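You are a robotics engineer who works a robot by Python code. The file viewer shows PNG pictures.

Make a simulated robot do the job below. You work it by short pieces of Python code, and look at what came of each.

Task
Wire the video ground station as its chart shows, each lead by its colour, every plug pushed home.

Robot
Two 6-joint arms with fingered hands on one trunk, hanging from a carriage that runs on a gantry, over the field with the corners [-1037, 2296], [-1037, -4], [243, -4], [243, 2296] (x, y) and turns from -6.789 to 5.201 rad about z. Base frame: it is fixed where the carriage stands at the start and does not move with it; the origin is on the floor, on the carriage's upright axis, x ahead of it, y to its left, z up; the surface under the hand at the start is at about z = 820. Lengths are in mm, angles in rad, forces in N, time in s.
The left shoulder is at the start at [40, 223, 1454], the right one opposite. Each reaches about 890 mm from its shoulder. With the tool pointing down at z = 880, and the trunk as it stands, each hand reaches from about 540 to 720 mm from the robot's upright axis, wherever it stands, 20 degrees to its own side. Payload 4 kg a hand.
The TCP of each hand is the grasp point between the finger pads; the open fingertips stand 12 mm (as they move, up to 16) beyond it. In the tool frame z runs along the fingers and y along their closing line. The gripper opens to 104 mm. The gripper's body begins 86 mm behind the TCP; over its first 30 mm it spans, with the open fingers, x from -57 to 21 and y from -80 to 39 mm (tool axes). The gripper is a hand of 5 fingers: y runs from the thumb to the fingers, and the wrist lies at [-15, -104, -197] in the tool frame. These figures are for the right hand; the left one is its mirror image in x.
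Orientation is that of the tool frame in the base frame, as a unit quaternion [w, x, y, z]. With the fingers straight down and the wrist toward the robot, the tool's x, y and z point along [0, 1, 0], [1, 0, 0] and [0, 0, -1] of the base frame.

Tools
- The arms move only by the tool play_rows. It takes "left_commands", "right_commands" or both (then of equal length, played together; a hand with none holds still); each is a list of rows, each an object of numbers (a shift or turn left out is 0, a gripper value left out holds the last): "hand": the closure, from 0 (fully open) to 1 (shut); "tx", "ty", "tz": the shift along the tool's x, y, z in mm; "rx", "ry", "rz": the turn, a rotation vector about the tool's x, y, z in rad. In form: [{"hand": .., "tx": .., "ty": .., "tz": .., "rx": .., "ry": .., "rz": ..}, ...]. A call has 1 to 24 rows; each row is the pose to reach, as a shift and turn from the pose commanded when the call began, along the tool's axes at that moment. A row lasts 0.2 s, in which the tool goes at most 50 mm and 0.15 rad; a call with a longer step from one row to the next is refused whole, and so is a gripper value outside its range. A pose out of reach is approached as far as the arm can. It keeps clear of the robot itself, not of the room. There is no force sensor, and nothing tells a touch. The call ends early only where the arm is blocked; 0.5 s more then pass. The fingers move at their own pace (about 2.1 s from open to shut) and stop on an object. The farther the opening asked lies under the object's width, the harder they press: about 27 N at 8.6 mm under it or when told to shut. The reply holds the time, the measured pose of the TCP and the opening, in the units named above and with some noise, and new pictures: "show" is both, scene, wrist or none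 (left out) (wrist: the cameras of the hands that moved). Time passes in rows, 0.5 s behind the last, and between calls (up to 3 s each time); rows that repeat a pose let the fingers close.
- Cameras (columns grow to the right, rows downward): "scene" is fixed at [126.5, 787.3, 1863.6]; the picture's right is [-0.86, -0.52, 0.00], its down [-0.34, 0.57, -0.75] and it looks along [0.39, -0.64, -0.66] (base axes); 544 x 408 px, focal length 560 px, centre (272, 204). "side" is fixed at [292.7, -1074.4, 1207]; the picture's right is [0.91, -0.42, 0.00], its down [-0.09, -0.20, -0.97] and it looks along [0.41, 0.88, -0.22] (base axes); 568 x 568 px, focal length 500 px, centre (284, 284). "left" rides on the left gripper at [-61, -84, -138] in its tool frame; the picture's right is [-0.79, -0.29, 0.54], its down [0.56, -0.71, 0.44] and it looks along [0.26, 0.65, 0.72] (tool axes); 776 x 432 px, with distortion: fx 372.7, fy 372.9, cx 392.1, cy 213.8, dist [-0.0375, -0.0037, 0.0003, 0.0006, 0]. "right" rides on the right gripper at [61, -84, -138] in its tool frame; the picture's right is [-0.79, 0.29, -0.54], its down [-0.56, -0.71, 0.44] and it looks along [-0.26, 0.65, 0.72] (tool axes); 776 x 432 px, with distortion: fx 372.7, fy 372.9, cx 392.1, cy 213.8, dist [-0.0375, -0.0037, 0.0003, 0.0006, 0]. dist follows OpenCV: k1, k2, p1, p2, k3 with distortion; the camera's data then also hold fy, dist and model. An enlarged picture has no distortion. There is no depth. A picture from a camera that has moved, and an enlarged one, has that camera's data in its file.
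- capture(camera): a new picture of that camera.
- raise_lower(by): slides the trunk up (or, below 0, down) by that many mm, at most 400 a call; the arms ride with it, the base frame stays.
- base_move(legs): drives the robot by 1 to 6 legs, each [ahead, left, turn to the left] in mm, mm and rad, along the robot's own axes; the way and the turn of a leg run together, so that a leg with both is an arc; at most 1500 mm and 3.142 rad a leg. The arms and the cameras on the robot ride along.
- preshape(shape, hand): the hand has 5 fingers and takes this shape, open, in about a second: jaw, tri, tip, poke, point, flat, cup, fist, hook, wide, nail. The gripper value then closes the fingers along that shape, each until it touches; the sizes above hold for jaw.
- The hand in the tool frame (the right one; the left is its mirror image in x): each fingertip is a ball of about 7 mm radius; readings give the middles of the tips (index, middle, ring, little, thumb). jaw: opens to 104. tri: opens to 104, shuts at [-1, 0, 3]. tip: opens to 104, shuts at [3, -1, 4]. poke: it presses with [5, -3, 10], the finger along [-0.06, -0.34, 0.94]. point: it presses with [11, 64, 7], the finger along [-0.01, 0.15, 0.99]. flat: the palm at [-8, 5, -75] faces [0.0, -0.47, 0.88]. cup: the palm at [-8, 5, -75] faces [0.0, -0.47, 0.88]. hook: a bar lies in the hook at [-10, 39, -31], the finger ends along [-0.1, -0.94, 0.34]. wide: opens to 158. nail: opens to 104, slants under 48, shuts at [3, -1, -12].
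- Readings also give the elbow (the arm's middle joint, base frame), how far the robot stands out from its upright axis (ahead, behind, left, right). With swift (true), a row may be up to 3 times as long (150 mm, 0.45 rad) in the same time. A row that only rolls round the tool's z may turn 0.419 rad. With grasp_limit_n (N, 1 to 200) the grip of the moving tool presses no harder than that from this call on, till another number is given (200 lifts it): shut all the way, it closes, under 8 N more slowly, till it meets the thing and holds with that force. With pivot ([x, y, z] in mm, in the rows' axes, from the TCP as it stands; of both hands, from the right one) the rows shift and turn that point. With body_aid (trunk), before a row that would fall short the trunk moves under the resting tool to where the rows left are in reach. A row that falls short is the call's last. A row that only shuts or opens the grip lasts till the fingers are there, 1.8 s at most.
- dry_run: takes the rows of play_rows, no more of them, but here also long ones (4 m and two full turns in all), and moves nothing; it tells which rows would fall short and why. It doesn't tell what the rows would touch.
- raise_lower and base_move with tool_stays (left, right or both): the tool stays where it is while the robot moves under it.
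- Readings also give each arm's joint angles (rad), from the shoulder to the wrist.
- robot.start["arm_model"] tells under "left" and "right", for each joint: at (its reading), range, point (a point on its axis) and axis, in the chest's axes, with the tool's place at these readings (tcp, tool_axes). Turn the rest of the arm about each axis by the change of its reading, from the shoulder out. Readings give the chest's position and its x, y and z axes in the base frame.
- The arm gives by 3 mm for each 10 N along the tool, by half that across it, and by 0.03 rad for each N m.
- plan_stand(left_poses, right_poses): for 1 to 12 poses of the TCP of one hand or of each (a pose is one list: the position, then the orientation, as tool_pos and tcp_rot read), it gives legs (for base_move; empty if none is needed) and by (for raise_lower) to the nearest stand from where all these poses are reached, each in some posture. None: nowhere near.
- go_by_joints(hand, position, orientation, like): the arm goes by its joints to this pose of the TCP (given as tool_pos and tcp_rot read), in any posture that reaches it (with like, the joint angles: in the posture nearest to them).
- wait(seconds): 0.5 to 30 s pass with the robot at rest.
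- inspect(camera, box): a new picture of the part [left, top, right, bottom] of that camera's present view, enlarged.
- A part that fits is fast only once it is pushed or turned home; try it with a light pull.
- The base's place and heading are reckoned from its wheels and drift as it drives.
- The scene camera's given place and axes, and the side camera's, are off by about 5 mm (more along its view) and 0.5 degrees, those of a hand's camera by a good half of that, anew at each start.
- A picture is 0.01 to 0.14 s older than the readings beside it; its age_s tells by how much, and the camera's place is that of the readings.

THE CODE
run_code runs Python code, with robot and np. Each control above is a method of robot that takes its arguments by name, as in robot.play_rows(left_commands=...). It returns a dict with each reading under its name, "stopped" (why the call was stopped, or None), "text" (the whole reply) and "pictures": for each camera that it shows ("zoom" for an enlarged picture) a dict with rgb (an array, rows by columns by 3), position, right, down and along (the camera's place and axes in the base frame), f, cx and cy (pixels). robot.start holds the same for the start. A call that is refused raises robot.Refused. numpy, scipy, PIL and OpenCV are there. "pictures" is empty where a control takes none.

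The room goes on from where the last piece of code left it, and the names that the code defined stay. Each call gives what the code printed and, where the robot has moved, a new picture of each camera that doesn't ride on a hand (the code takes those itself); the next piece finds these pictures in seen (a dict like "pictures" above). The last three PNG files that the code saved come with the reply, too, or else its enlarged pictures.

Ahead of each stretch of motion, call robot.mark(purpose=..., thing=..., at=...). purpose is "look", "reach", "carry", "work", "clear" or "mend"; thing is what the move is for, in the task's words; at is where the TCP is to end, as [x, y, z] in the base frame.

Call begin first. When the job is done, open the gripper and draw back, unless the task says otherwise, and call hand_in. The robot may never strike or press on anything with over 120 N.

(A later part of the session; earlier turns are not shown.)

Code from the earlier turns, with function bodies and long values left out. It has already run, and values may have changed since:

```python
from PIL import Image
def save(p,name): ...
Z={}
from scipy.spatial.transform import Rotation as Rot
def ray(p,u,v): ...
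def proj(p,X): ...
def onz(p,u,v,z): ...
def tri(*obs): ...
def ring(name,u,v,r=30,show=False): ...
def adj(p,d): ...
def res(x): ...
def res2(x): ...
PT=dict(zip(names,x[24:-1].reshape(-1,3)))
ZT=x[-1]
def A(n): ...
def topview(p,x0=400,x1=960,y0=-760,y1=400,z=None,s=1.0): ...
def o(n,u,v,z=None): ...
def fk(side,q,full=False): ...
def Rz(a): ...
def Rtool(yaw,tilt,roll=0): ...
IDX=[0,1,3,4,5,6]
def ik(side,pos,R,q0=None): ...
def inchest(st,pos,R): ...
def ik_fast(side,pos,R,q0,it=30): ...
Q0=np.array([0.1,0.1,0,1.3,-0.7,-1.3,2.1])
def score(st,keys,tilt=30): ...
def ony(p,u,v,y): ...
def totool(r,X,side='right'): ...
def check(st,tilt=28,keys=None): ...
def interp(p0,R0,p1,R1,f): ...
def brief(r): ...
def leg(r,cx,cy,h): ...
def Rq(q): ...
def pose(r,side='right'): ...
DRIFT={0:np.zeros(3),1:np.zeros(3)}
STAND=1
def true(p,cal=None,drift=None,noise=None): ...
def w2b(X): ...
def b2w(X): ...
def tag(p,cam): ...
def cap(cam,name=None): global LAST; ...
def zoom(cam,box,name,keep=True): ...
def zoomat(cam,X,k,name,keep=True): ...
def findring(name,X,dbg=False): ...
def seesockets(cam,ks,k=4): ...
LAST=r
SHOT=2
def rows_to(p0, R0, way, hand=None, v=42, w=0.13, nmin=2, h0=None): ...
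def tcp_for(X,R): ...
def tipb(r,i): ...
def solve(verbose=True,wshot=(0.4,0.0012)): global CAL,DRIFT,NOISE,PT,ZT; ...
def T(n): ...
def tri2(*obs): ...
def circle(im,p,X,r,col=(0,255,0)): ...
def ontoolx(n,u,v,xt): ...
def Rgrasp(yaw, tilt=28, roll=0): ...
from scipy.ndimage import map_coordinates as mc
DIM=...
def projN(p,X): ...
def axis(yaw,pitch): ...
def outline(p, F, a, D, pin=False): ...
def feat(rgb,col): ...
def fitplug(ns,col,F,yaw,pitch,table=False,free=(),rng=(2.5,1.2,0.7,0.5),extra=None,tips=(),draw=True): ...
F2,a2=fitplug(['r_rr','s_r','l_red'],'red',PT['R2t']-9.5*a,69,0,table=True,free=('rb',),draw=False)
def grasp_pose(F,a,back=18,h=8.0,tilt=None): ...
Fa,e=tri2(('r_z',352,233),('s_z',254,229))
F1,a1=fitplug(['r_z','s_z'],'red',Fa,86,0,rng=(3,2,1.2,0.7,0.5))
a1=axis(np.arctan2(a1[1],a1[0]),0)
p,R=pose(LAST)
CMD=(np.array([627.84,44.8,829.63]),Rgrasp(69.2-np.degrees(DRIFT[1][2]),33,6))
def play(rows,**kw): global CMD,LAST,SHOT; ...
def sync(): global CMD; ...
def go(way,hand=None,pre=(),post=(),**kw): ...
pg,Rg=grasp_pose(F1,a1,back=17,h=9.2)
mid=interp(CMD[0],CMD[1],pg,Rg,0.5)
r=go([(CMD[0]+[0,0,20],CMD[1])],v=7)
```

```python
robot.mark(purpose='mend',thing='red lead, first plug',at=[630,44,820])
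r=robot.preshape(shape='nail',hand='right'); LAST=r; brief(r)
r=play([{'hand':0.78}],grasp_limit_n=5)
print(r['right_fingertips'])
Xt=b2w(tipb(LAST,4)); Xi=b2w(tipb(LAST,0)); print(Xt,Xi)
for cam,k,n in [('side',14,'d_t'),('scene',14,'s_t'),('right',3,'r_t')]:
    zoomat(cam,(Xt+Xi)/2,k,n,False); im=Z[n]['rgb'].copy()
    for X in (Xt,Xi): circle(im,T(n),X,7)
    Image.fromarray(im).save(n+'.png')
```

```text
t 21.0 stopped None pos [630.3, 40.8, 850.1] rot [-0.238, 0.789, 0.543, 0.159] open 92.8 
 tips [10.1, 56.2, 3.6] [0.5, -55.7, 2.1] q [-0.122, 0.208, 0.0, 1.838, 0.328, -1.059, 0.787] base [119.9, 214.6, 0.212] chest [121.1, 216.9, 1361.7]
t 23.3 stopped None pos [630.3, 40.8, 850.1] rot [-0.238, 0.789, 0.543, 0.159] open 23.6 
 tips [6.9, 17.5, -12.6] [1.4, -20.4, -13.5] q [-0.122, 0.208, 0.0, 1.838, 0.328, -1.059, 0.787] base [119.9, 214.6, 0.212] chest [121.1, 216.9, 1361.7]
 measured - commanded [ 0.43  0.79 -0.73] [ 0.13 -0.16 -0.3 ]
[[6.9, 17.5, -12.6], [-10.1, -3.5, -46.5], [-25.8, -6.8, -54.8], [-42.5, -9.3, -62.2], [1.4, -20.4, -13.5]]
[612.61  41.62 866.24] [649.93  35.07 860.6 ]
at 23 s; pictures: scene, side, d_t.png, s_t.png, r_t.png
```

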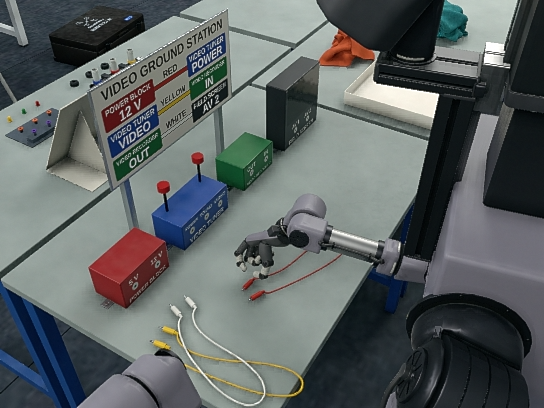

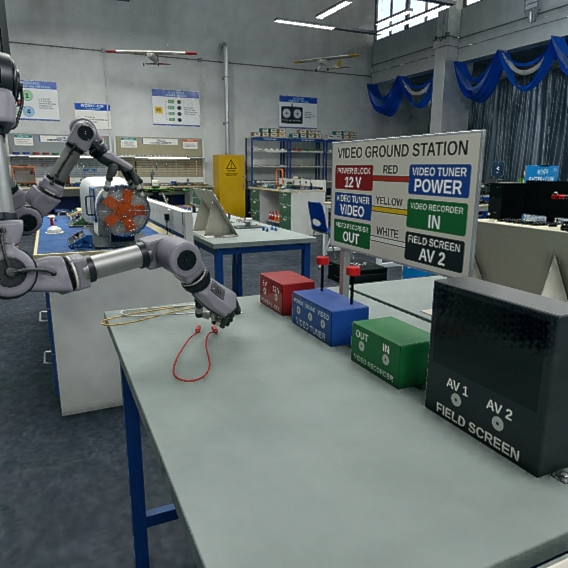

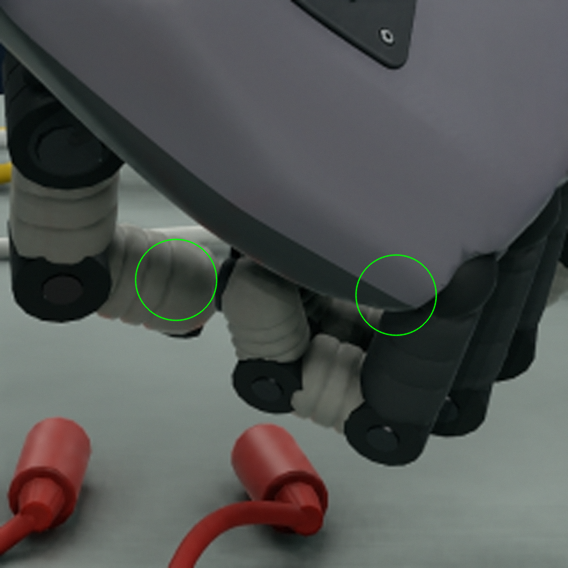

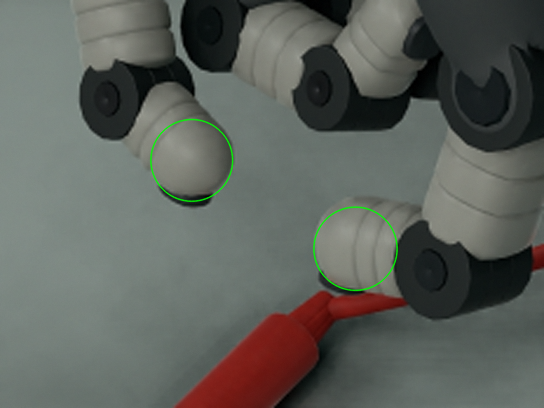

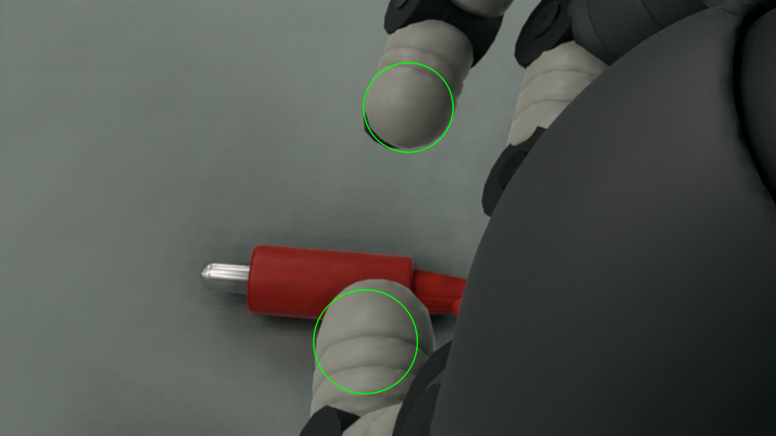

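```python
robot.mark(purpose='reach',thing='red lead, plug for 12 V',at=[596,60,817])
sync()
PINN=np.array([3.4,-1.5,-13.])
def Rnail(yaw,tilt=12,roll=1,skew=8): return Rtool(yaw+skew,tilt,roll)
R=Rnail(0,0,0); print('plug axis in tool',R.T@[1,0,0])
def nail_pose(F,a,back=18,h=10.0,**kw):
    yaw=np.degrees(np.arctan2(a[1],a[0])-DRIFT[STAND][2]); R=Rnail(yaw,**kw)
    X=w2b(np.array(F)-back*np.array(a)); X[2]=ZT+h
    return X-R@PINN,R
pg,Rg=nail_pose(F2,a2); print(pg)
r=go([(pg+[0,0,24],Rg),(pg,Rg)],hand=0.79,v=11,w=0.1)
print('tips over table',tipb(r,0)[2]-ZT,tipb(r,4)[2]-ZT)
zoomat('right',F2-12*a2,3,'r_z'); zoomat('scene',F2-12*a2,12,'s_z'); zoomat('side',F2-12*a2,12,'d_z')
```

```text
plug axis in tool [0.99 0.14 0.  ]
[595.05  61.75 816.69]
10 rows
t 25.8 stopped None pos [597.3, 61.8, 820.9] rot [-0.071, 0.775, 0.622, 0.081] open 23.6 
 tips [6.9, 17.0, -13.0] [0.6, -18.7, -13.3] q [-0.185, -0.079, 0.0, 1.812, -0.175, -0.965, 0.511] base [119.9, 214.6, 0.212] chest [121.2, 216.9, 1361.8]
 measured - commanded [2.25 0.05 4.21] [ 0.25 -0.54  0.38]
tips over table 14.781644372714482 14.057877043558847
at 26 s; pictures: scene, side, r_z.png, s_z.png, d_z.png
```

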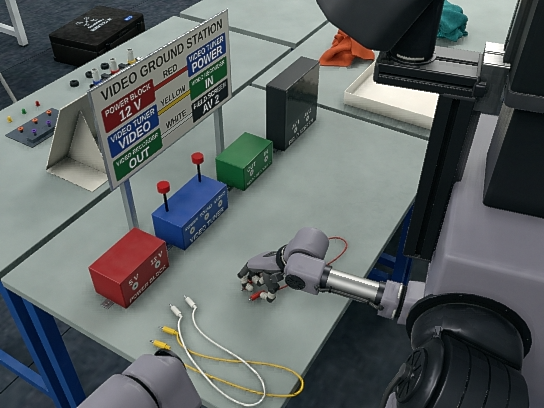

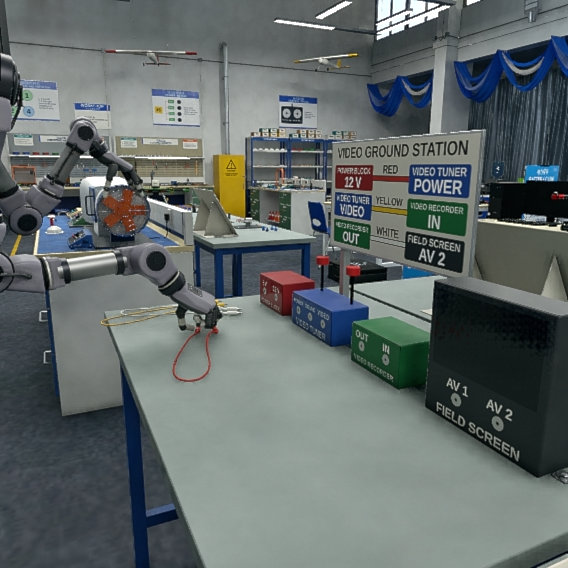

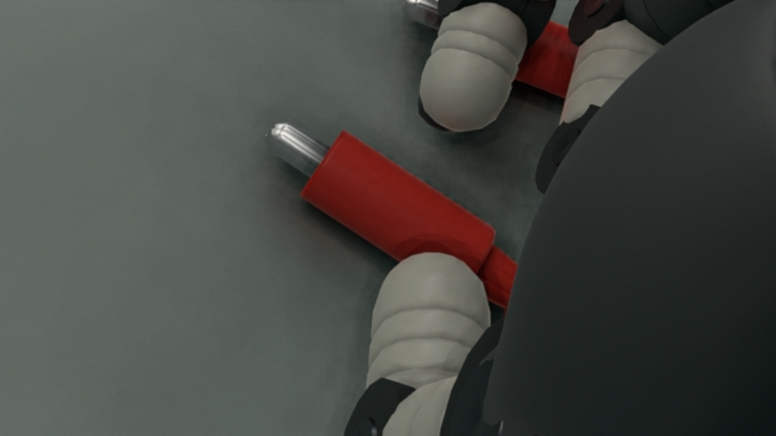

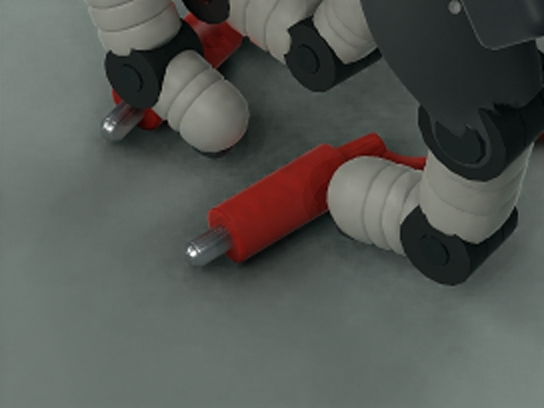

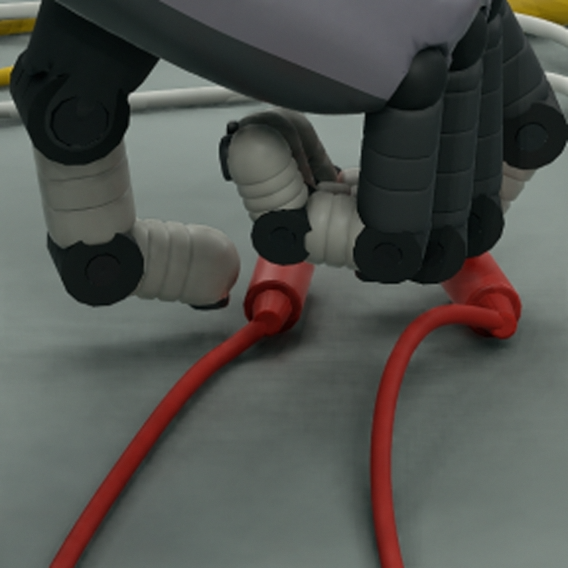

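```python
print(LAST['right_fingertips'])
zoomat('side',[615,40,830],20,'d_t'); zoomat('scene',[625,50,832],18,'s_t'); zoomat('right',[630,45,832],4,'r_t')
for nm,u,v,xt in [('little PIP cap',386,258,-58),('little DIP cap',278,236,-54),('ring PIP cap',436,262,-38),('index PIP cap',535,130,2),('thumb IP cap',103,270,-9),('thumb IP bottom',100,305,-9),('nail bottom',215,308,-3),('middle PIP bottom',485,255,-18),('ring PIP bottom',440,283,-38),('little PIP bottom',388,281,-58)]:
    X=ontoolx('d_z',u,v,xt); p,R=pose(LAST); print(nm,X,'over table %.1f'%((p+R@X)[2]-ZT),(p+R@X)[:2])
```

```text
[[6.9, 17.0, -13.0], [-10.1, -3.4, -47.4], [-26.8, -6.6, -56.2], [-42.5, -9.3, -62.2], [0.6, -18.7, -13.3]]
little PIP cap [-58.    14.81 -45.68] over table 32.8 [597.74  -6.33]
little DIP cap [-54.    -5.63 -49.59] over table 37.7 [578.48   1.06]
ring PIP cap [-38.    25.91 -32.47] over table 24.1 [613.32  13.14]
index PIP cap [  2.    49.14 -39.  ] over table 38.8 [644.26  44.89]
thumb IP cap [ -9.   -38.65 -17.94] over table 16.7 [556.98  57.76]
thumb IP bottom [ -9.   -39.48  -9.82] over table 8.8 [556.47  59.65]
nail bottom [ -3.   -16.43  -4.05] over table 4.2 [580.47  61.62]
middle PIP bottom [-18.    37.24 -21.79] over table 17.8 [629.03  32.02]
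ring PIP bottom [-38.    26.67 -27.6 ] over table 19.3 [614.24  14.  ]
little PIP bottom [-58.    15.15 -40.49] over table 27.8 [598.26  -5.31]
at 26 s; pictures: d_t.png, s_t.png, r_t.png
```

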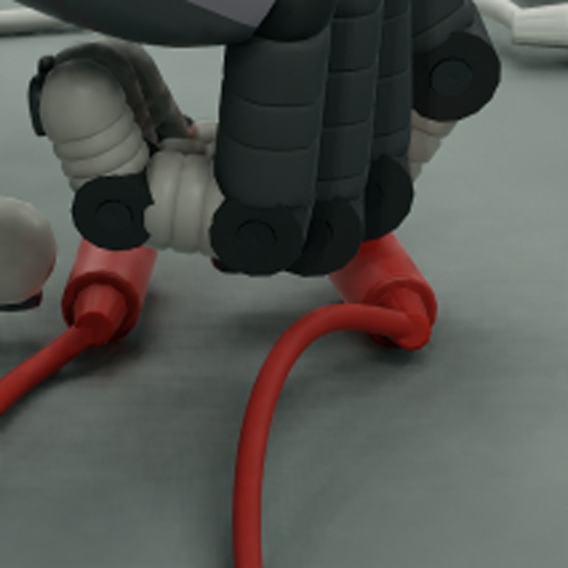

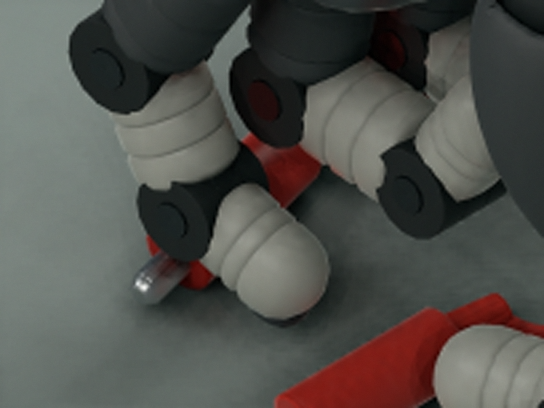

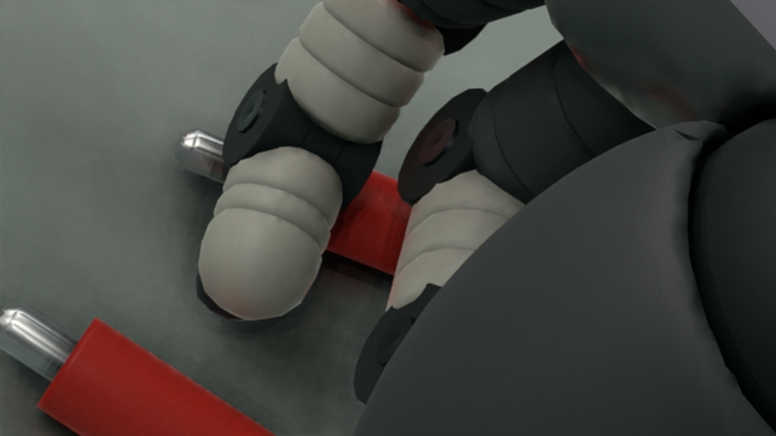

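```python
p,R=pose(LAST)
Tp,e=tri2(('s_t',150,287),('r_t',198,152)); print('R1 pin end',Tp,e)
Bt,e=tri2(('d_t',414,334),('d_z',507,324)) if False else (onz(T('d_t'),414,334,ZT+5.9),0); print('R1 boot end',Bt)
ax=(Tp-Bt)/np.linalg.norm(Tp-Bt)
for nm,ob,dx in [('index DIP',[('s_t',170,219),('r_t',254,108)],-7.5),('middle PIP',[('s_t',262,101),('r_t',439,143)],-8.5),('middle DIP',[('s_t',405,200),('r_t',405,333)],-7.5),('index nail',[('s_t',280,324),('r_t',205,303)],0)]:
    X,e=tri2(*ob); t=totool(LAST,w2b(X)); C=X+R@[dx,0,0]; w=C-Tp
    print(nm,'cap in tool',t,e,'centre',C,'over table %.1f'%(C[2]-ZT),'along R1 %.1f, off its axis %.1f'%(w@ax,np.linalg.norm(w-ax*(w@ax))))
```

```text
R1 pin end [633.62  70.1  828.44] [0.55 0.55]
R1 boot end [630.01  21.97 826.04]
index DIP cap in tool [ 16.97  30.42 -19.96] [0.46 0.46] centre [629.09  61.1  842.14] over table 22.0 along R1 -8.6, off its axis 14.7
middle PIP cap in tool [ -0.8   30.95 -32.91] [0.14 0.14] centre [625.08  40.36 850.77] over table 30.6 along R1 -29.1, off its axis 24.6
middle DIP cap in tool [ -1.51   2.52 -34.31] [1.32 1.32] centre [597.35  46.55 852.46] over table 32.3 along R1 -25.0, off its axis 42.7
index nail cap in tool [ 8.6  13.15 -6.71] [0.18 0.18] centre [612.53  66.84 829.18] over table 9.0 along R1 -4.8, off its axis 20.8
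at 26 s; pictures: none, as the robot has not moved
```

```python
robot.mark(purpose='mend',thing='red lead, plug for 12 V',at=[594,61,817])
def Rnail(yaw,tilt=12,roll=1,skew=8): return Rtool(yaw,tilt,roll)@Rz(np.radians(skew))
print('plug axis in tool',Rnail(0).T@[1,0,0],'tool y',Rnail(0)@[0,1,0])
pg,Rg=nail_pose(F2,a2,tilt=8,roll=-1); pg=pg-2.0*(Rg@[0,1,0])*[1,1,0]; print(pg,'tool y',Rg@[0,1,0])
mid=interp(CMD[0],CMD[1],pg,Rg,0.6)
r=go([(mid[0]+[0,0,9],mid[1]),(pg,Rg)],hand=0.83,v=5,w=0.1)
print('tips over table',tipb(r,0)[2]-ZT,tipb(r,4)[2]-ZT)
zoomat('right',F2-12*a2,3,'r_z'); zoomat('scene',F2-12*a2,12,'s_z'); zoomat('side',F2-12*a2,16,'d_z')
```

```text
plug axis in tool [ 0.97 -0.14  0.21] tool y [-0.14 -0.99 -0.05]
[592.75  61.53 816.78] tool y [ 0.88 -0.48 -0.  ]
5 rows
t 27.4 stopped None pos [592.6, 60.7, 817.4] rot [-0.039, 0.856, 0.512, 0.057] open 17.7 
 tips [7.3, 15.3, -12.1] [0.4, -16.9, -13.3] q [-0.161, -0.197, 0.0, 1.726, -0.541, -1.0, 0.827] base [119.9, 214.6, 0.212] chest [121.0, 216.9, 1361.7]
 measured - commanded [-0.15 -0.83  0.62] [0.04 0.39 0.56]
tips over table 10.124731625130607 10.6346340909937
at 27 s; pictures: scene, side, r_z.png, s_z.png, d_z.png
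```

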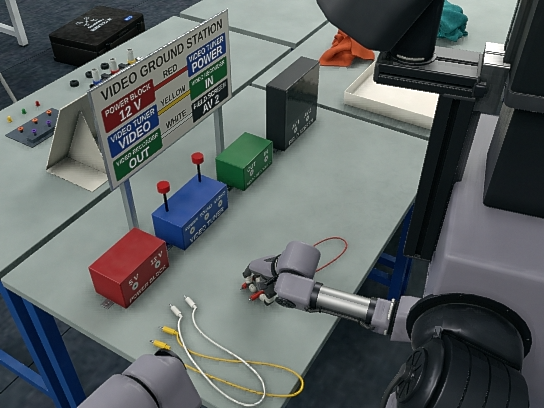

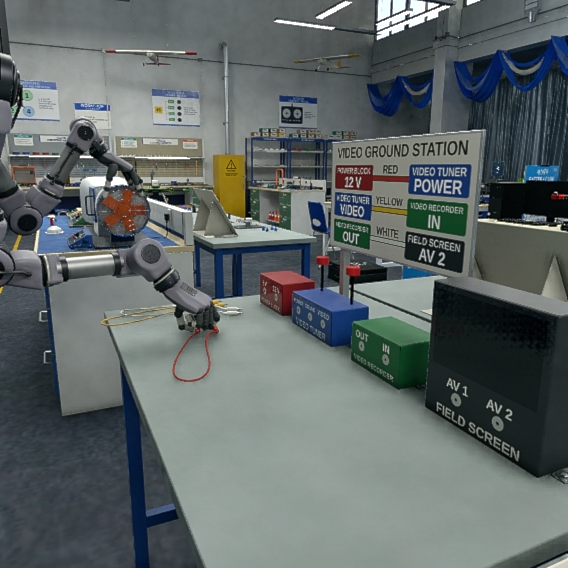

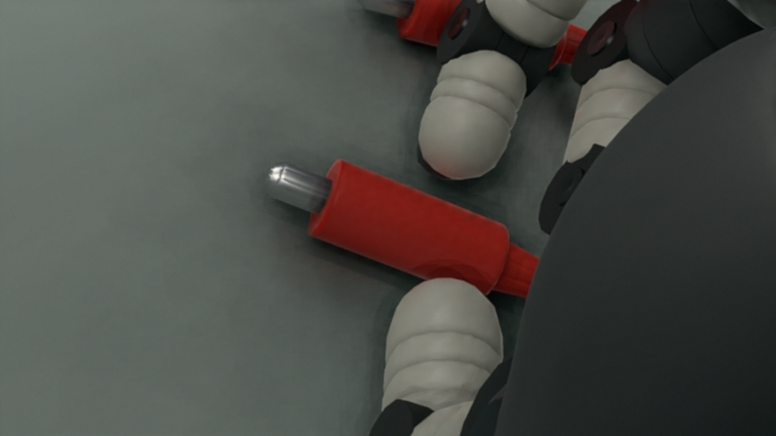

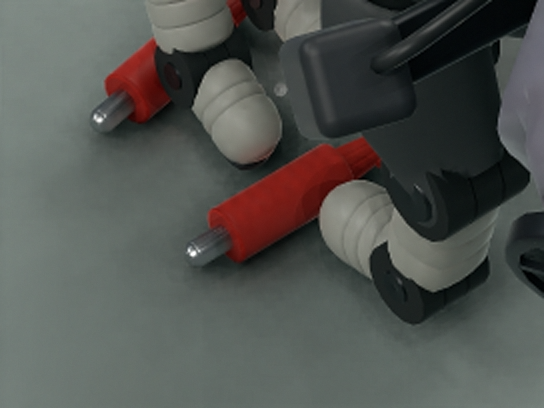

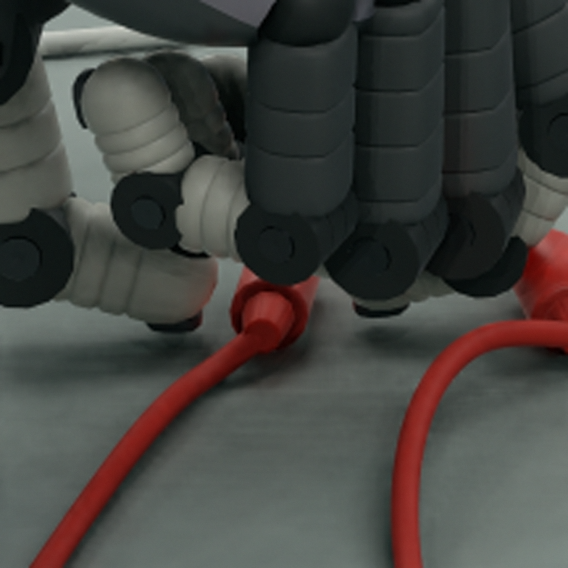

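```python
print('behind the face',[(F2-b2w(tipb(LAST,i)))@a2 for i in (0,4)])
robot.mark(purpose='reach',thing='red lead, plug for 12 V',at=[593,61,816])
r=go([(CMD[0]+[0,0,-1.3],CMD[1])],nmin=1,post=[1.0],grasp_limit_n=5)
print('tips over table',tipb(r,0)[2]-ZT,tipb(r,4)[2]-ZT)
zoomat('right',F2-12*a2,3,'r_z0'); zoomat('side',F2-12*a2,16,'d_z0')
```

```text
behind the face [np.float64(16.73545648406257), np.float64(19.547789798319698)]
2 rows
t 28.9 stopped None pos [593.7, 61.2, 816.0] rot [-0.04, 0.856, 0.512, 0.057] open 6.8 
 tips [6.8, 9.2, -12.0] [0.2, -12.0, -13.3] q [-0.162, -0.197, 0.0, 1.723, -0.541, -0.995, 0.829] base [119.9, 214.6, 0.212] chest [121.1, 216.8, 1361.7]
 measured - commanded [ 0.95 -0.33  0.52] [0.14 0.45 0.56]
tips over table 8.597414965878215 9.18459839258685
at 29 s; pictures: scene, side, r_z0.png, d_z0.png
```

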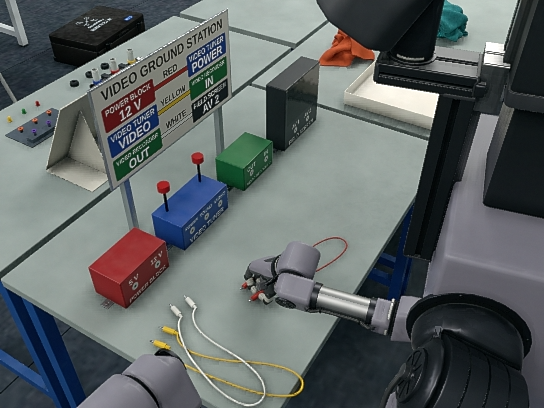

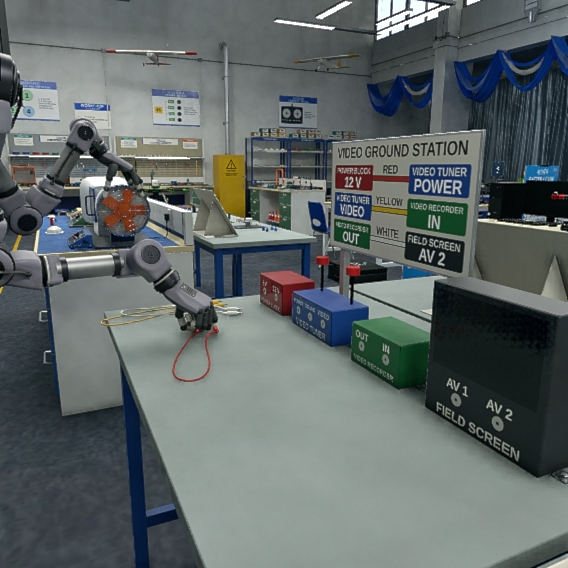

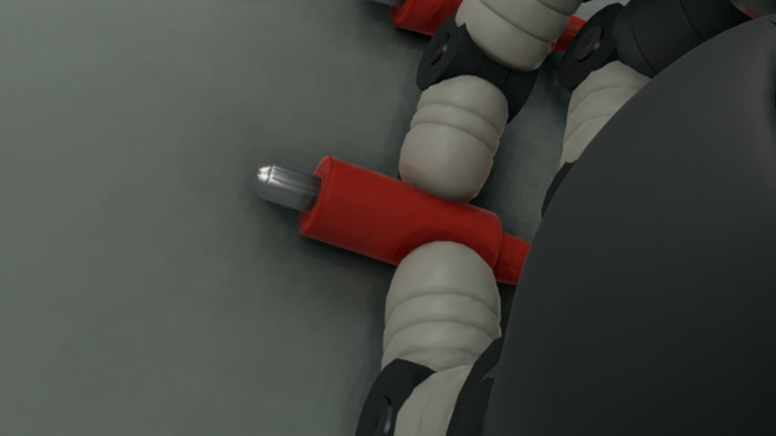

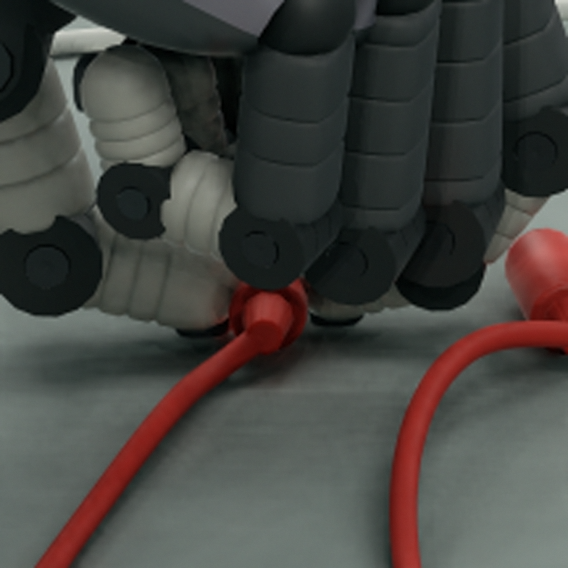

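```python
robot.mark(purpose='carry',thing='red lead, plug for 12 V',at=[795,135,860])
r=go([(CMD[0]+[0,0,24],CMD[1])],v=8)
zoomat('right',F2-12*a2+[0,0,22],3,'r_z'); zoomat('scene',F2-12*a2+[0,0,15],12,'s_z'); zoomat('side',F2-12*a2+[0,0,15],16,'d_z')
```

```text
NOT PLAYED right hand would fall short: row 2, 3, 4 (row 2: the arm would meet the robot's body; short by 11.0 mm and 0.0 rad; the last pose is in reach with the trunk moved by 50.0 mm; with body_aid the robot looks for a place from which the rows are in reach)
right fingertips at the last pose, as now bent (base frame): [[603.0, 61.0, 853.0], [582.0, 47.0, 891.0], [571.0, 34.0, 897.0], [561.0, 20.0, 900.0], [581.0, 65.0, 853.0]]
at 29 s; pictures: scene, side, r_z.png, s_z.png, d_z.png
```

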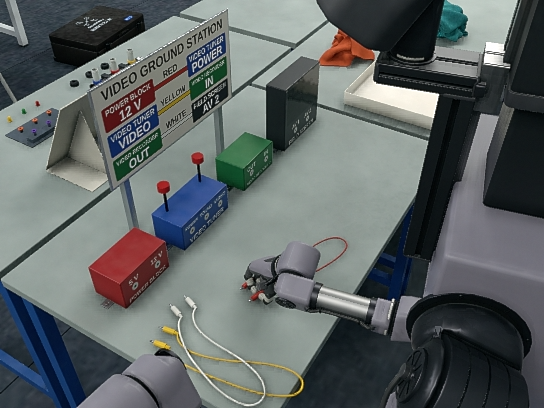

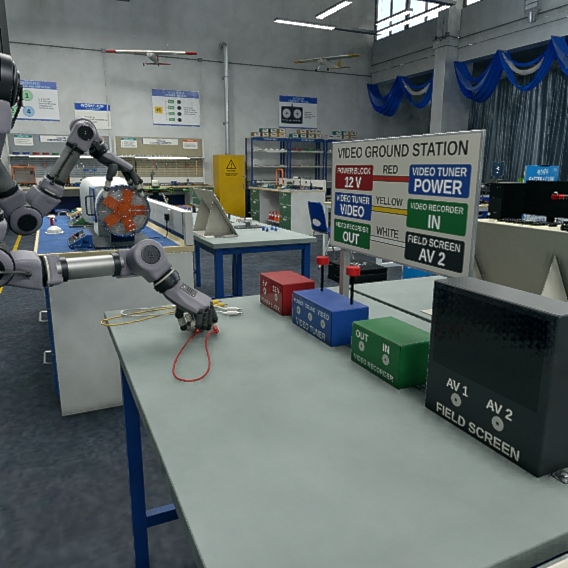

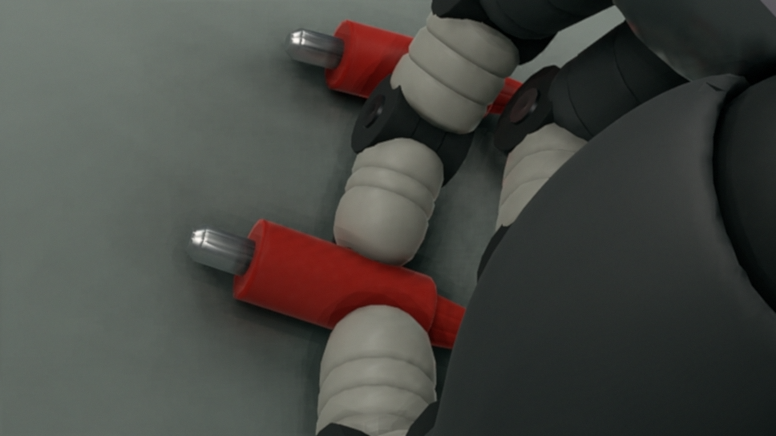

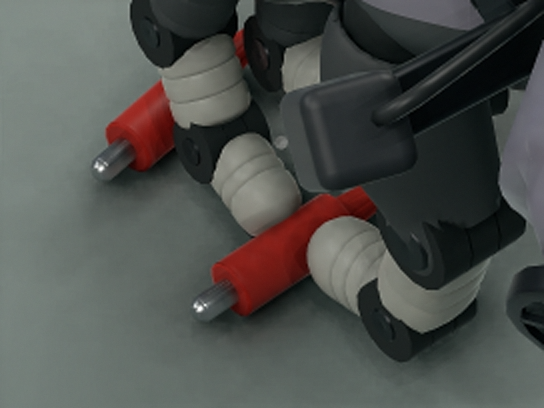

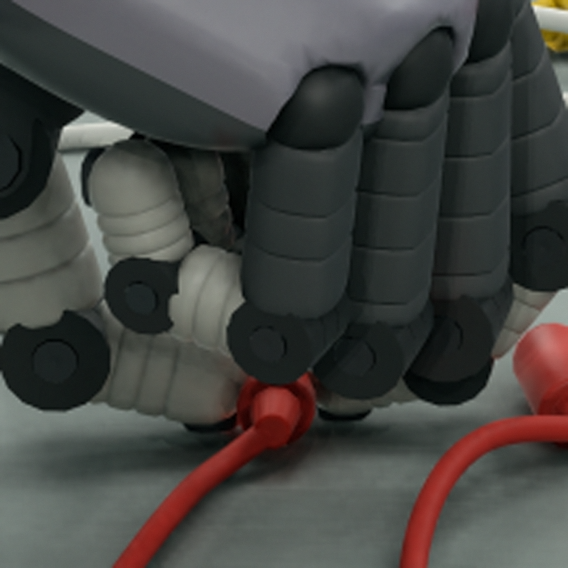

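```python
def curst(r=None):
    r=r or LAST; c=r['chest position']; h=r['robot x, y, heading'][2]; return (c[0]+1.7*np.cos(h)*0,c[1],h,c[2])
def ikq(p,R,st=None,q0=None):
    st=st or curst(); q,e,mg=ik_fast('right',*inchest(st,p,R),LAST['right_joint angles'] if q0 is None else q0,60); el=fk('right',q,True)[2][3]
    return q,e,mg.min(),el
def dry1(p,R):
    p0,R0=CMD; row=dict(zip(['tx','ty','tz','rx','ry','rz'],map(float,np.r_[R0.T@(np.array(p)-p0),Rot.from_matrix(R0.T@R).as_rotvec()])))
    return robot.dry_run(right_commands=[row])['text'].split('\n')[0][:170]
print(ikq(*CMD))
for sk in ['12V','POWER']:
  for roll in [0,15,30,45]:
    R=Rnail(0,8,roll); p=PT[sk]-[18,0,0]-R@[3.4,-1.5,-9]
    q,e,m,el=ikq(p,R,q0=Q0); print(sk,roll,q[IDX],round(e,3),round(m,2),el,dry1(p,R))
for d,dr in [([0,0,24],0),([8,-8,24],0),([15,-10,24],0),([0,0,24],5),([0,0,24],8)]:
    R=Rnail(69.2,8,-1+dr); p=CMD[0]+d; q,e,m,el=ikq(p,R); print(d,dr,q[IDX],el,dry1(p,R))
```

```text
(array([-0.16, -0.2 ,  0.  ,  1.71, -0.56, -0.98,  0.85]), np.float64(0.0003627557882308288), np.float64(0.19868863072216966), array([  14.92, -153.65, -337.46]))
12V 0 [ 0.78 -0.22  0.53 -0.74 -1.55  2.26] 0.139 0.18 [ 296.91 -147.36 -218.16] right hand would fall short: row 1 (row 1: the arm would meet the robot's body; short by 235.0 mm and 1.187 rad; the last pose is in reach with the trunk moved by -100.0 
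12V 15 [ 1.02 -0.17  0.11 -0.47 -1.26  2.29] 0.054 0.08 [ 345.28 -166.02 -151.24] right hand would fall short: row 1 (row 1: the arm would meet the robot's body; short by 234.0 mm and 1.222 rad; the last pose is in reach with the trunk moved by -50.0 m
12V 30 [ 0.98 -0.1   0.26 -0.18 -1.26  2.11] 0.0 0.23 [ 341.75 -189.93 -164.84] every row is in reach
12V 45 [ 0.87 -0.01  0.52  0.13 -1.33  1.96] 0.0 0.39 [ 323.02 -218.03 -197.97] every row is in reach
POWER 0 [ 1.   -0.03  0.05 -0.67 -1.26  2.27] 0.303 0.02 [ 345.61 -212.85 -160.68] right hand would fall short: row 1 (row 1: joint 3 at its end (1 is at the shoulder); short by 5.0 mm and 0.017 rad; another posture of the arm reaches the last pose; wit
POWER 15 [ 0.86  0.03  0.43 -0.36 -1.35  2.04] 0.001 0.4 [ 321.12 -234.72 -200.39] every row is in reach
POWER 30 [ 0.82  0.12  0.59 -0.04 -1.4   1.9 ] 0.001 0.52 [ 309.46 -263.08 -212.37] every row is in reach
POWER 45 [ 0.83  0.21  0.58  0.29 -1.38  1.78] 0.0 0.54 [ 308.47 -293.54 -205.59] every row is in reach
[0, 0, 24] 0 [-0.16 -0.22  1.79 -0.55 -1.05  0.79] [  15.83 -147.64 -336.24] right hand would fall short: row 1 (row 1: the arm would meet the robot's body; short by 23.0 mm and 0.0 rad; the last pose is in reach with the trunk moved by 50.0 mm; w
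[8, -8, 24] 0 [-0.14 -0.19  1.78 -0.52 -1.06  0.8 ] [  21.47 -159.07 -338.95] every row is in reach
[15, -10, 24] 0 [-0.13 -0.17  1.77 -0.51 -1.07  0.8 ] [  27.59 -163.85 -340.1 ] every row is in reach
[0, 0, 24] 5 [-0.12 -0.19  1.8  -0.47 -1.17  0.76] [  30.4  -156.76 -338.88] every row is in reach
[0, 0, 24] 8 [-0.09 -0.18  1.79 -0.42 -1.24  0.75] [  39.39 -162.95 -340.16] every row is in reach
at 29 s; pictures: scene, side
```

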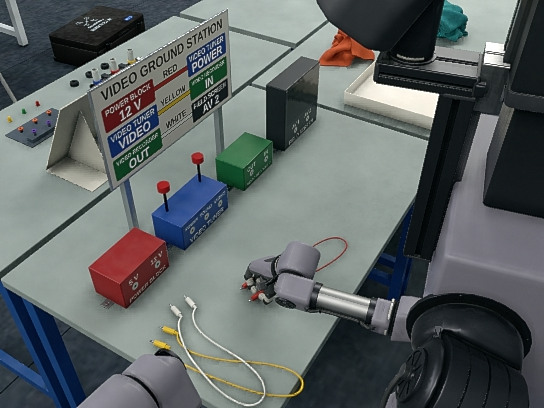

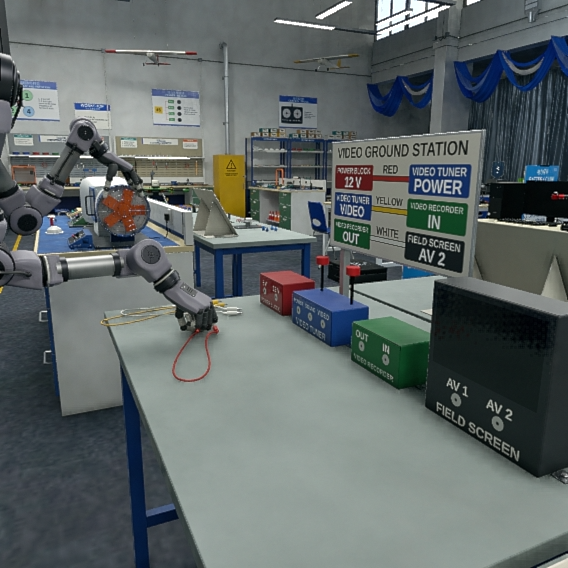

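```python
r=go([(CMD[0]+[2,-2,10],CMD[1]),(CMD[0]+[9,-8,26],CMD[1])],v=8)
Xp=b2w(pose(LAST)[0]+pose(LAST)[1]@[8,-2,-9])
zoomat('right',Xp,3,'r_z'); zoomat('scene',Xp,12,'s_z'); zoomat('side',Xp,16,'d_z')
```

```text
5 rows
t 30.2 stopped None pos [600.4, 53.1, 842.2] rot [-0.04, 0.856, 0.512, 0.057] open 6.0 
 tips [6.8, 9.2, -12.0] [-0.6, -12.3, -13.0] q [-0.14, -0.18, 0.0, 1.791, -0.503, -1.079, 0.782] base [119.9, 214.6, 0.212] chest [121.1, 216.8, 1361.7]
 measured - commanded [-1.35 -0.43  0.72] [0.14 0.45 0.56]
at 30 s; pictures: scene, side, r_z.png, s_z.png, d_z.png
```

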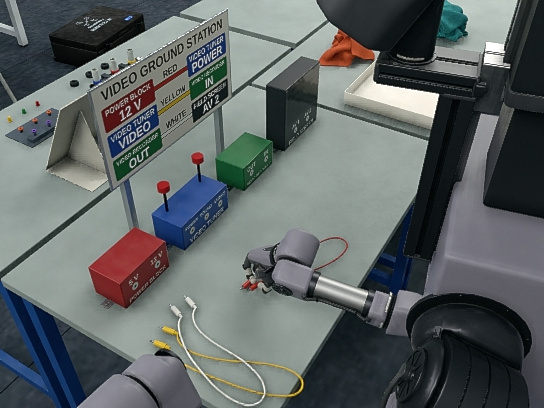

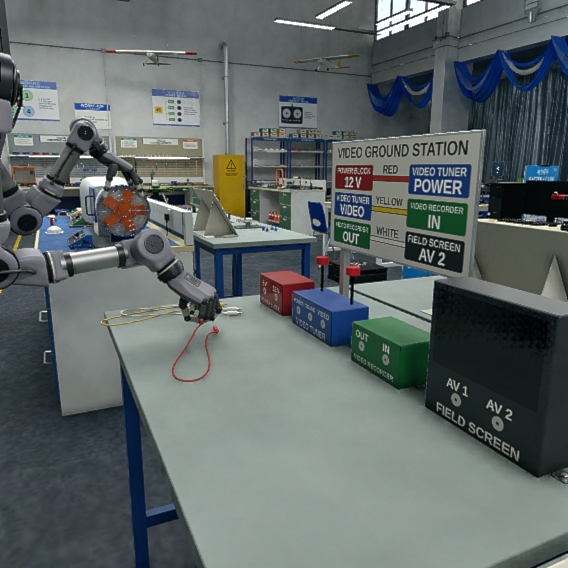

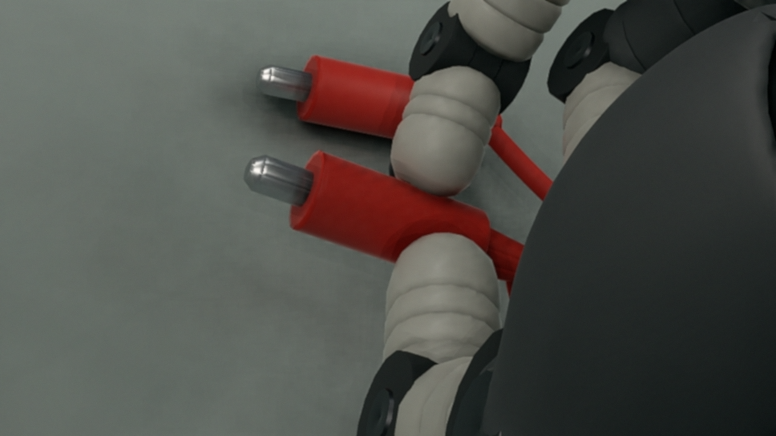

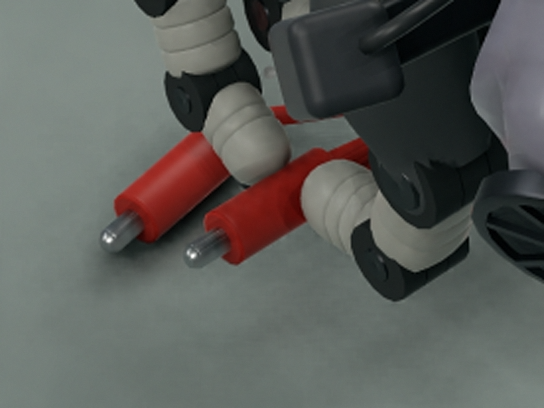

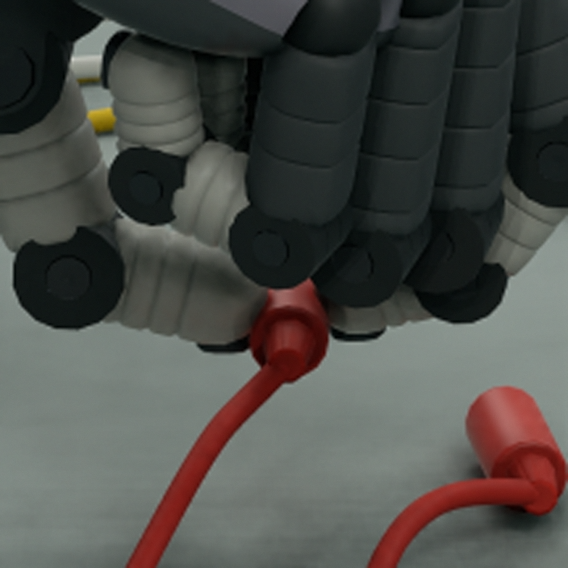

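```python
def inhand(F,a):
    p,R=pose(LAST); Ft=R.T@(w2b(F)-p); at=R.T@(Rz(-DRIFT[STAND][2])@a)
    print(' in hand: face',Ft,'axis',np.round(at,3),'tilt %.1f skew %.1f'%(np.degrees(np.arcsin(at[2])),np.degrees(np.arctan2(at[1],at[0]))))
    mid=(np.array(LAST['right_fingertips'][0])+LAST['right_fingertips'][4])/2; w=mid-Ft; print(' pinch behind face %.1f, off axis'%(-w@at),w-at*(w@at))
    return Ft,at
Fa,e=tri2(('r_z',304,190),('s_z',222,238)); Ta,e2=tri2(('r_z',264,175),('s_z',197,255)); print(Fa,e,Ta,e2)
d=Ta-Fa
Fh,ah=fitplug(['r_z','s_z'],'red',Fa,np.degrees(np.arctan2(d[1],d[0])),8,rng=(2.5,1.5,1,0.7,0.5))
Ft,at=inhand(Fh,ah)
```

```text
[607.6   72.62 849.3 ] [0.11 0.11] [610.06  78.16 848.34] [0.23 0.23]
red face [608.43  71.3  847.71] yaw 76.5 pitch 10.0 {} tip [610.57  80.2  849.33] used [36, 38] inl 60 sd [0.16 0.11 0.28] [0.84 1.31]
 in hand: face [19.05 -1.79 -2.88] axis [ 0.97 -0.25 -0.04] tilt -2.2 skew -14.7
 pinch behind face 15.1, off axis [ -1.35  -3.59 -10.2 ]
at 30 s; pictures: r_z.png, s_z.png
```

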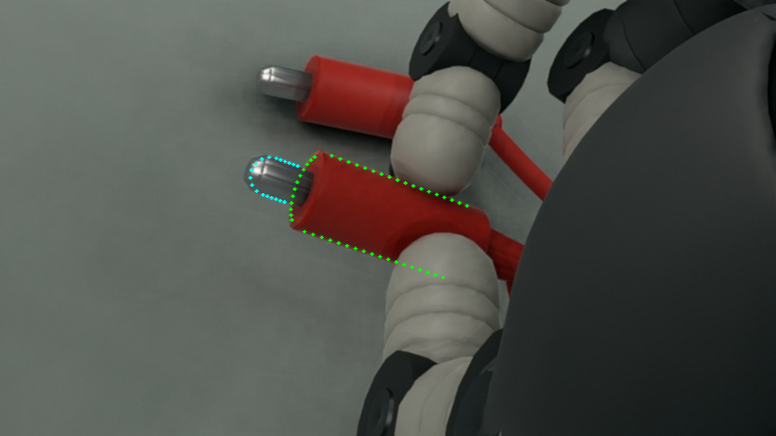

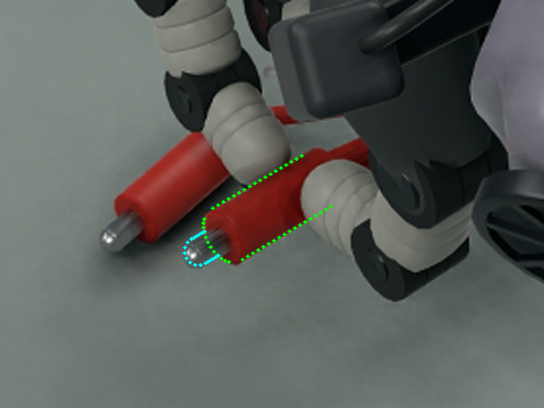

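```python
_outline=outline
def outline(p,F,a,D,pin=False):
    q,qo=_outline(p,F,a,D,pin)
    if pin: return q,qo
    B=F-a*D['Lb']; w=p['position']-B; wp=w-a*(w@a); e1=wp/np.linalg.norm(wp); e2=np.cross(a,e1); sg=1 if w@a>0 else -1; pts=[];outs=[]
    for t in [-1.4,-1.25,-1.1,-0.95,-0.8,0.8,0.95,1.1,1.25,1.4]:
        n=sg*np.cos(t)*e1+np.sin(t)*e2; X=B+(D['rb']-0.25)*n+0.25*a; pts.append(X); outs.append(X+0.3*(-a*np.cos(t)*0.6+n))
    return np.vstack([q,projN(p,np.array(pts))]),np.vstack([qo,projN(p,np.array(outs))])
B,e=tri2(('d_z',289,339),('r_z',481,236)); print('rear',B,e)
best=[]
o_,d=ray(T('r_z'),304,190); ts=np.linspace(120,220,400); C=o_+ts[:,None]*d; L=np.linalg.norm(C-B,axis=1); i=np.abs(L-28).argsort()[:6]; print(C[i],L[i],L.min())
Fi=C[L.argmin()] if L.min()>27.5 else C[i][np.argmin(np.abs(C[i][:,2]-B[2]-3))]
d=(Fi-B)/np.linalg.norm(Fi-B)
Fh,ah=fitplug(['r_z','s_z','d_z'],'red',Fi,np.degrees(np.arctan2(d[1],d[0])),np.degrees(np.arcsin(d[2])),rng=(1.5,1,0.7,0.5),tips=[('r_z',265,175.5),('s_z',197,255)])
Ft,at=inhand(Fh,ah)
```

```text
rear [599.67  44.95 849.26] [1.12 1.12]
[[610.14  70.32 843.49]
 [610.05  70.41 843.71]
 [610.23  70.24 843.27]
 [609.96  70.49 843.93]
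 [610.32  70.15 843.06]
 [609.87  70.58 844.14]] [28.04 28.04 28.05 28.05 28.05 28.05] 28.043281287835534
red face [610.05  70.28 844.51] yaw 64.9 pitch -9.6 {} tip [613.94  78.58 842.95] used [37, 38, 24] inl 60 sd [0.04 0.05 0.05] [0.14 0.19]
 in hand: face [18.49  0.16  0.26] axis [ 0.95 -0.05  0.3 ] tilt 17.6 skew -3.3
 pinch behind face 18.4, off axis [ 2.13 -2.71 -7.18]
at 30 s; pictures: r_z.png, s_z.png, d_z.png
```

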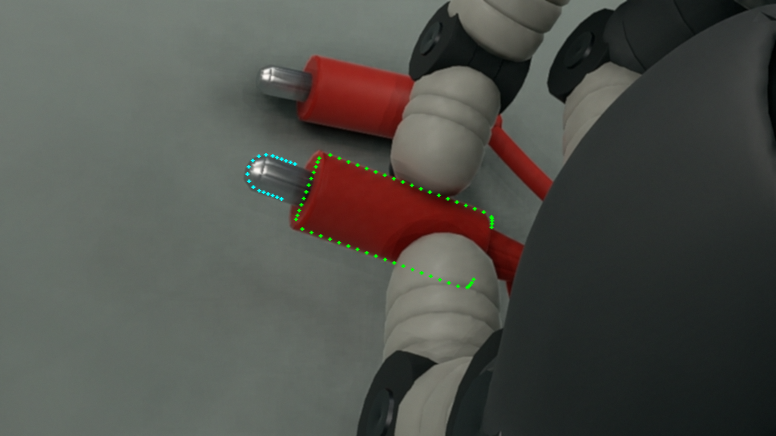

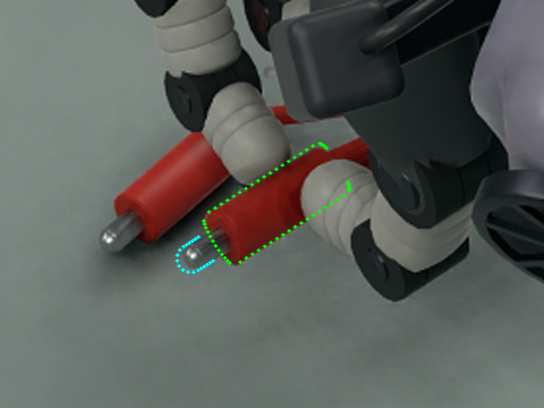

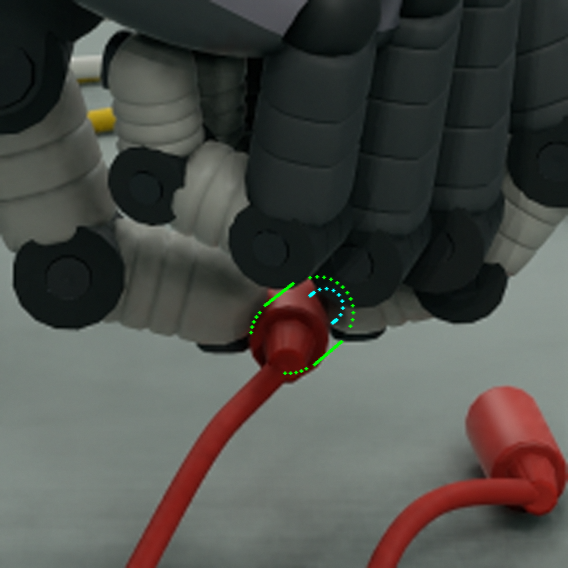

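```python
import io,contextlib
def quality(ns,col,F,a,D=None):
    D=D or DIM[col]; tot=0
    for n in ns:
        p=T(n); Fe=feat(Z[n]['rgb'],col); q,qo=outline(p,F,a,D); nn=qo-q; nn/=np.linalg.norm(nn,axis=1)[:,None]
        k=max(1.5,0.25*p['f']/np.linalg.norm(p['position']-F)); v=lambda Q:mc(Fe,[Q[:,1],Q[:,0]],order=1,mode='nearest')
        tot+=np.clip(v(q-k*nn)-v(q+k*nn),0,0.4).sum()
    return tot
def multifit(ns,col,starts,**kw):
    out=[]
    for F,y,p_ in starts:
        with contextlib.redirect_stdout(io.StringIO()): Fh,ah=fitplug(ns,col,np.array(F,float),y,p_,draw=False,**kw)
        out.append((quality(ns,col,Fh,ah),Fh,np.degrees(np.arctan2(ah[1],ah[0])),np.degrees(np.arcsin(ah[2]))))
    out.sort(key=lambda o_:-o_[0])
    for o_ in out[:5]: print('  q %.1f'%o_[0],o_[1],'%.1f %.1f'%o_[2:])
    kw=dict(kw); kw['rng']=(0.6,0.5)
    return fitplug(ns,col,*out[0][1:],**kw)
o_,d=ray(T('r_z'),304,190)
st=[(o_+d*(z-o_[2])/d[2],y,p_) for z in (849,852,855) for y,p_ in ((72,3),(75,10),(78,16))]
Fh,ah=multifit(['r_z','s_z','d_z'],'red',st,rng=(1.5,1,0.7,0.5),tips=[('r_z',265,175.5),('s_z',197,255)])
Ft,at=inhand(Fh,ah)
```

```text
q 39.2 [609.29  71.27 846.52] 67.0 -3.6
  q 39.1 [609.3   71.25 846.5 ] 67.0 -3.7
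  q 39.1 [609.27  71.26 846.54] 67.1 -3.6
  q 39.1 [609.29  71.25 846.51] 67.0 -3.6
  q 39.0 [609.28  71.24 846.5 ] 67.0 -3.7
red face [609.29  71.24 846.5 ] yaw 67.0 pitch -3.6 {} tip [612.92  79.78 845.92] used [36, 42, 31] inl 73 sd [0.05 0.07 0.1 ] [0.17 0.26]
 in hand: face [19.25 -0.99 -1.64] axis [ 0.97 -0.09  0.2 ] tilt 11.6 skew -5.4
 pinch behind face 17.9, off axis [ 1.29 -2.21 -7.27]
at 30 s; pictures: r_z.png, s_z.png, d_z.png
```

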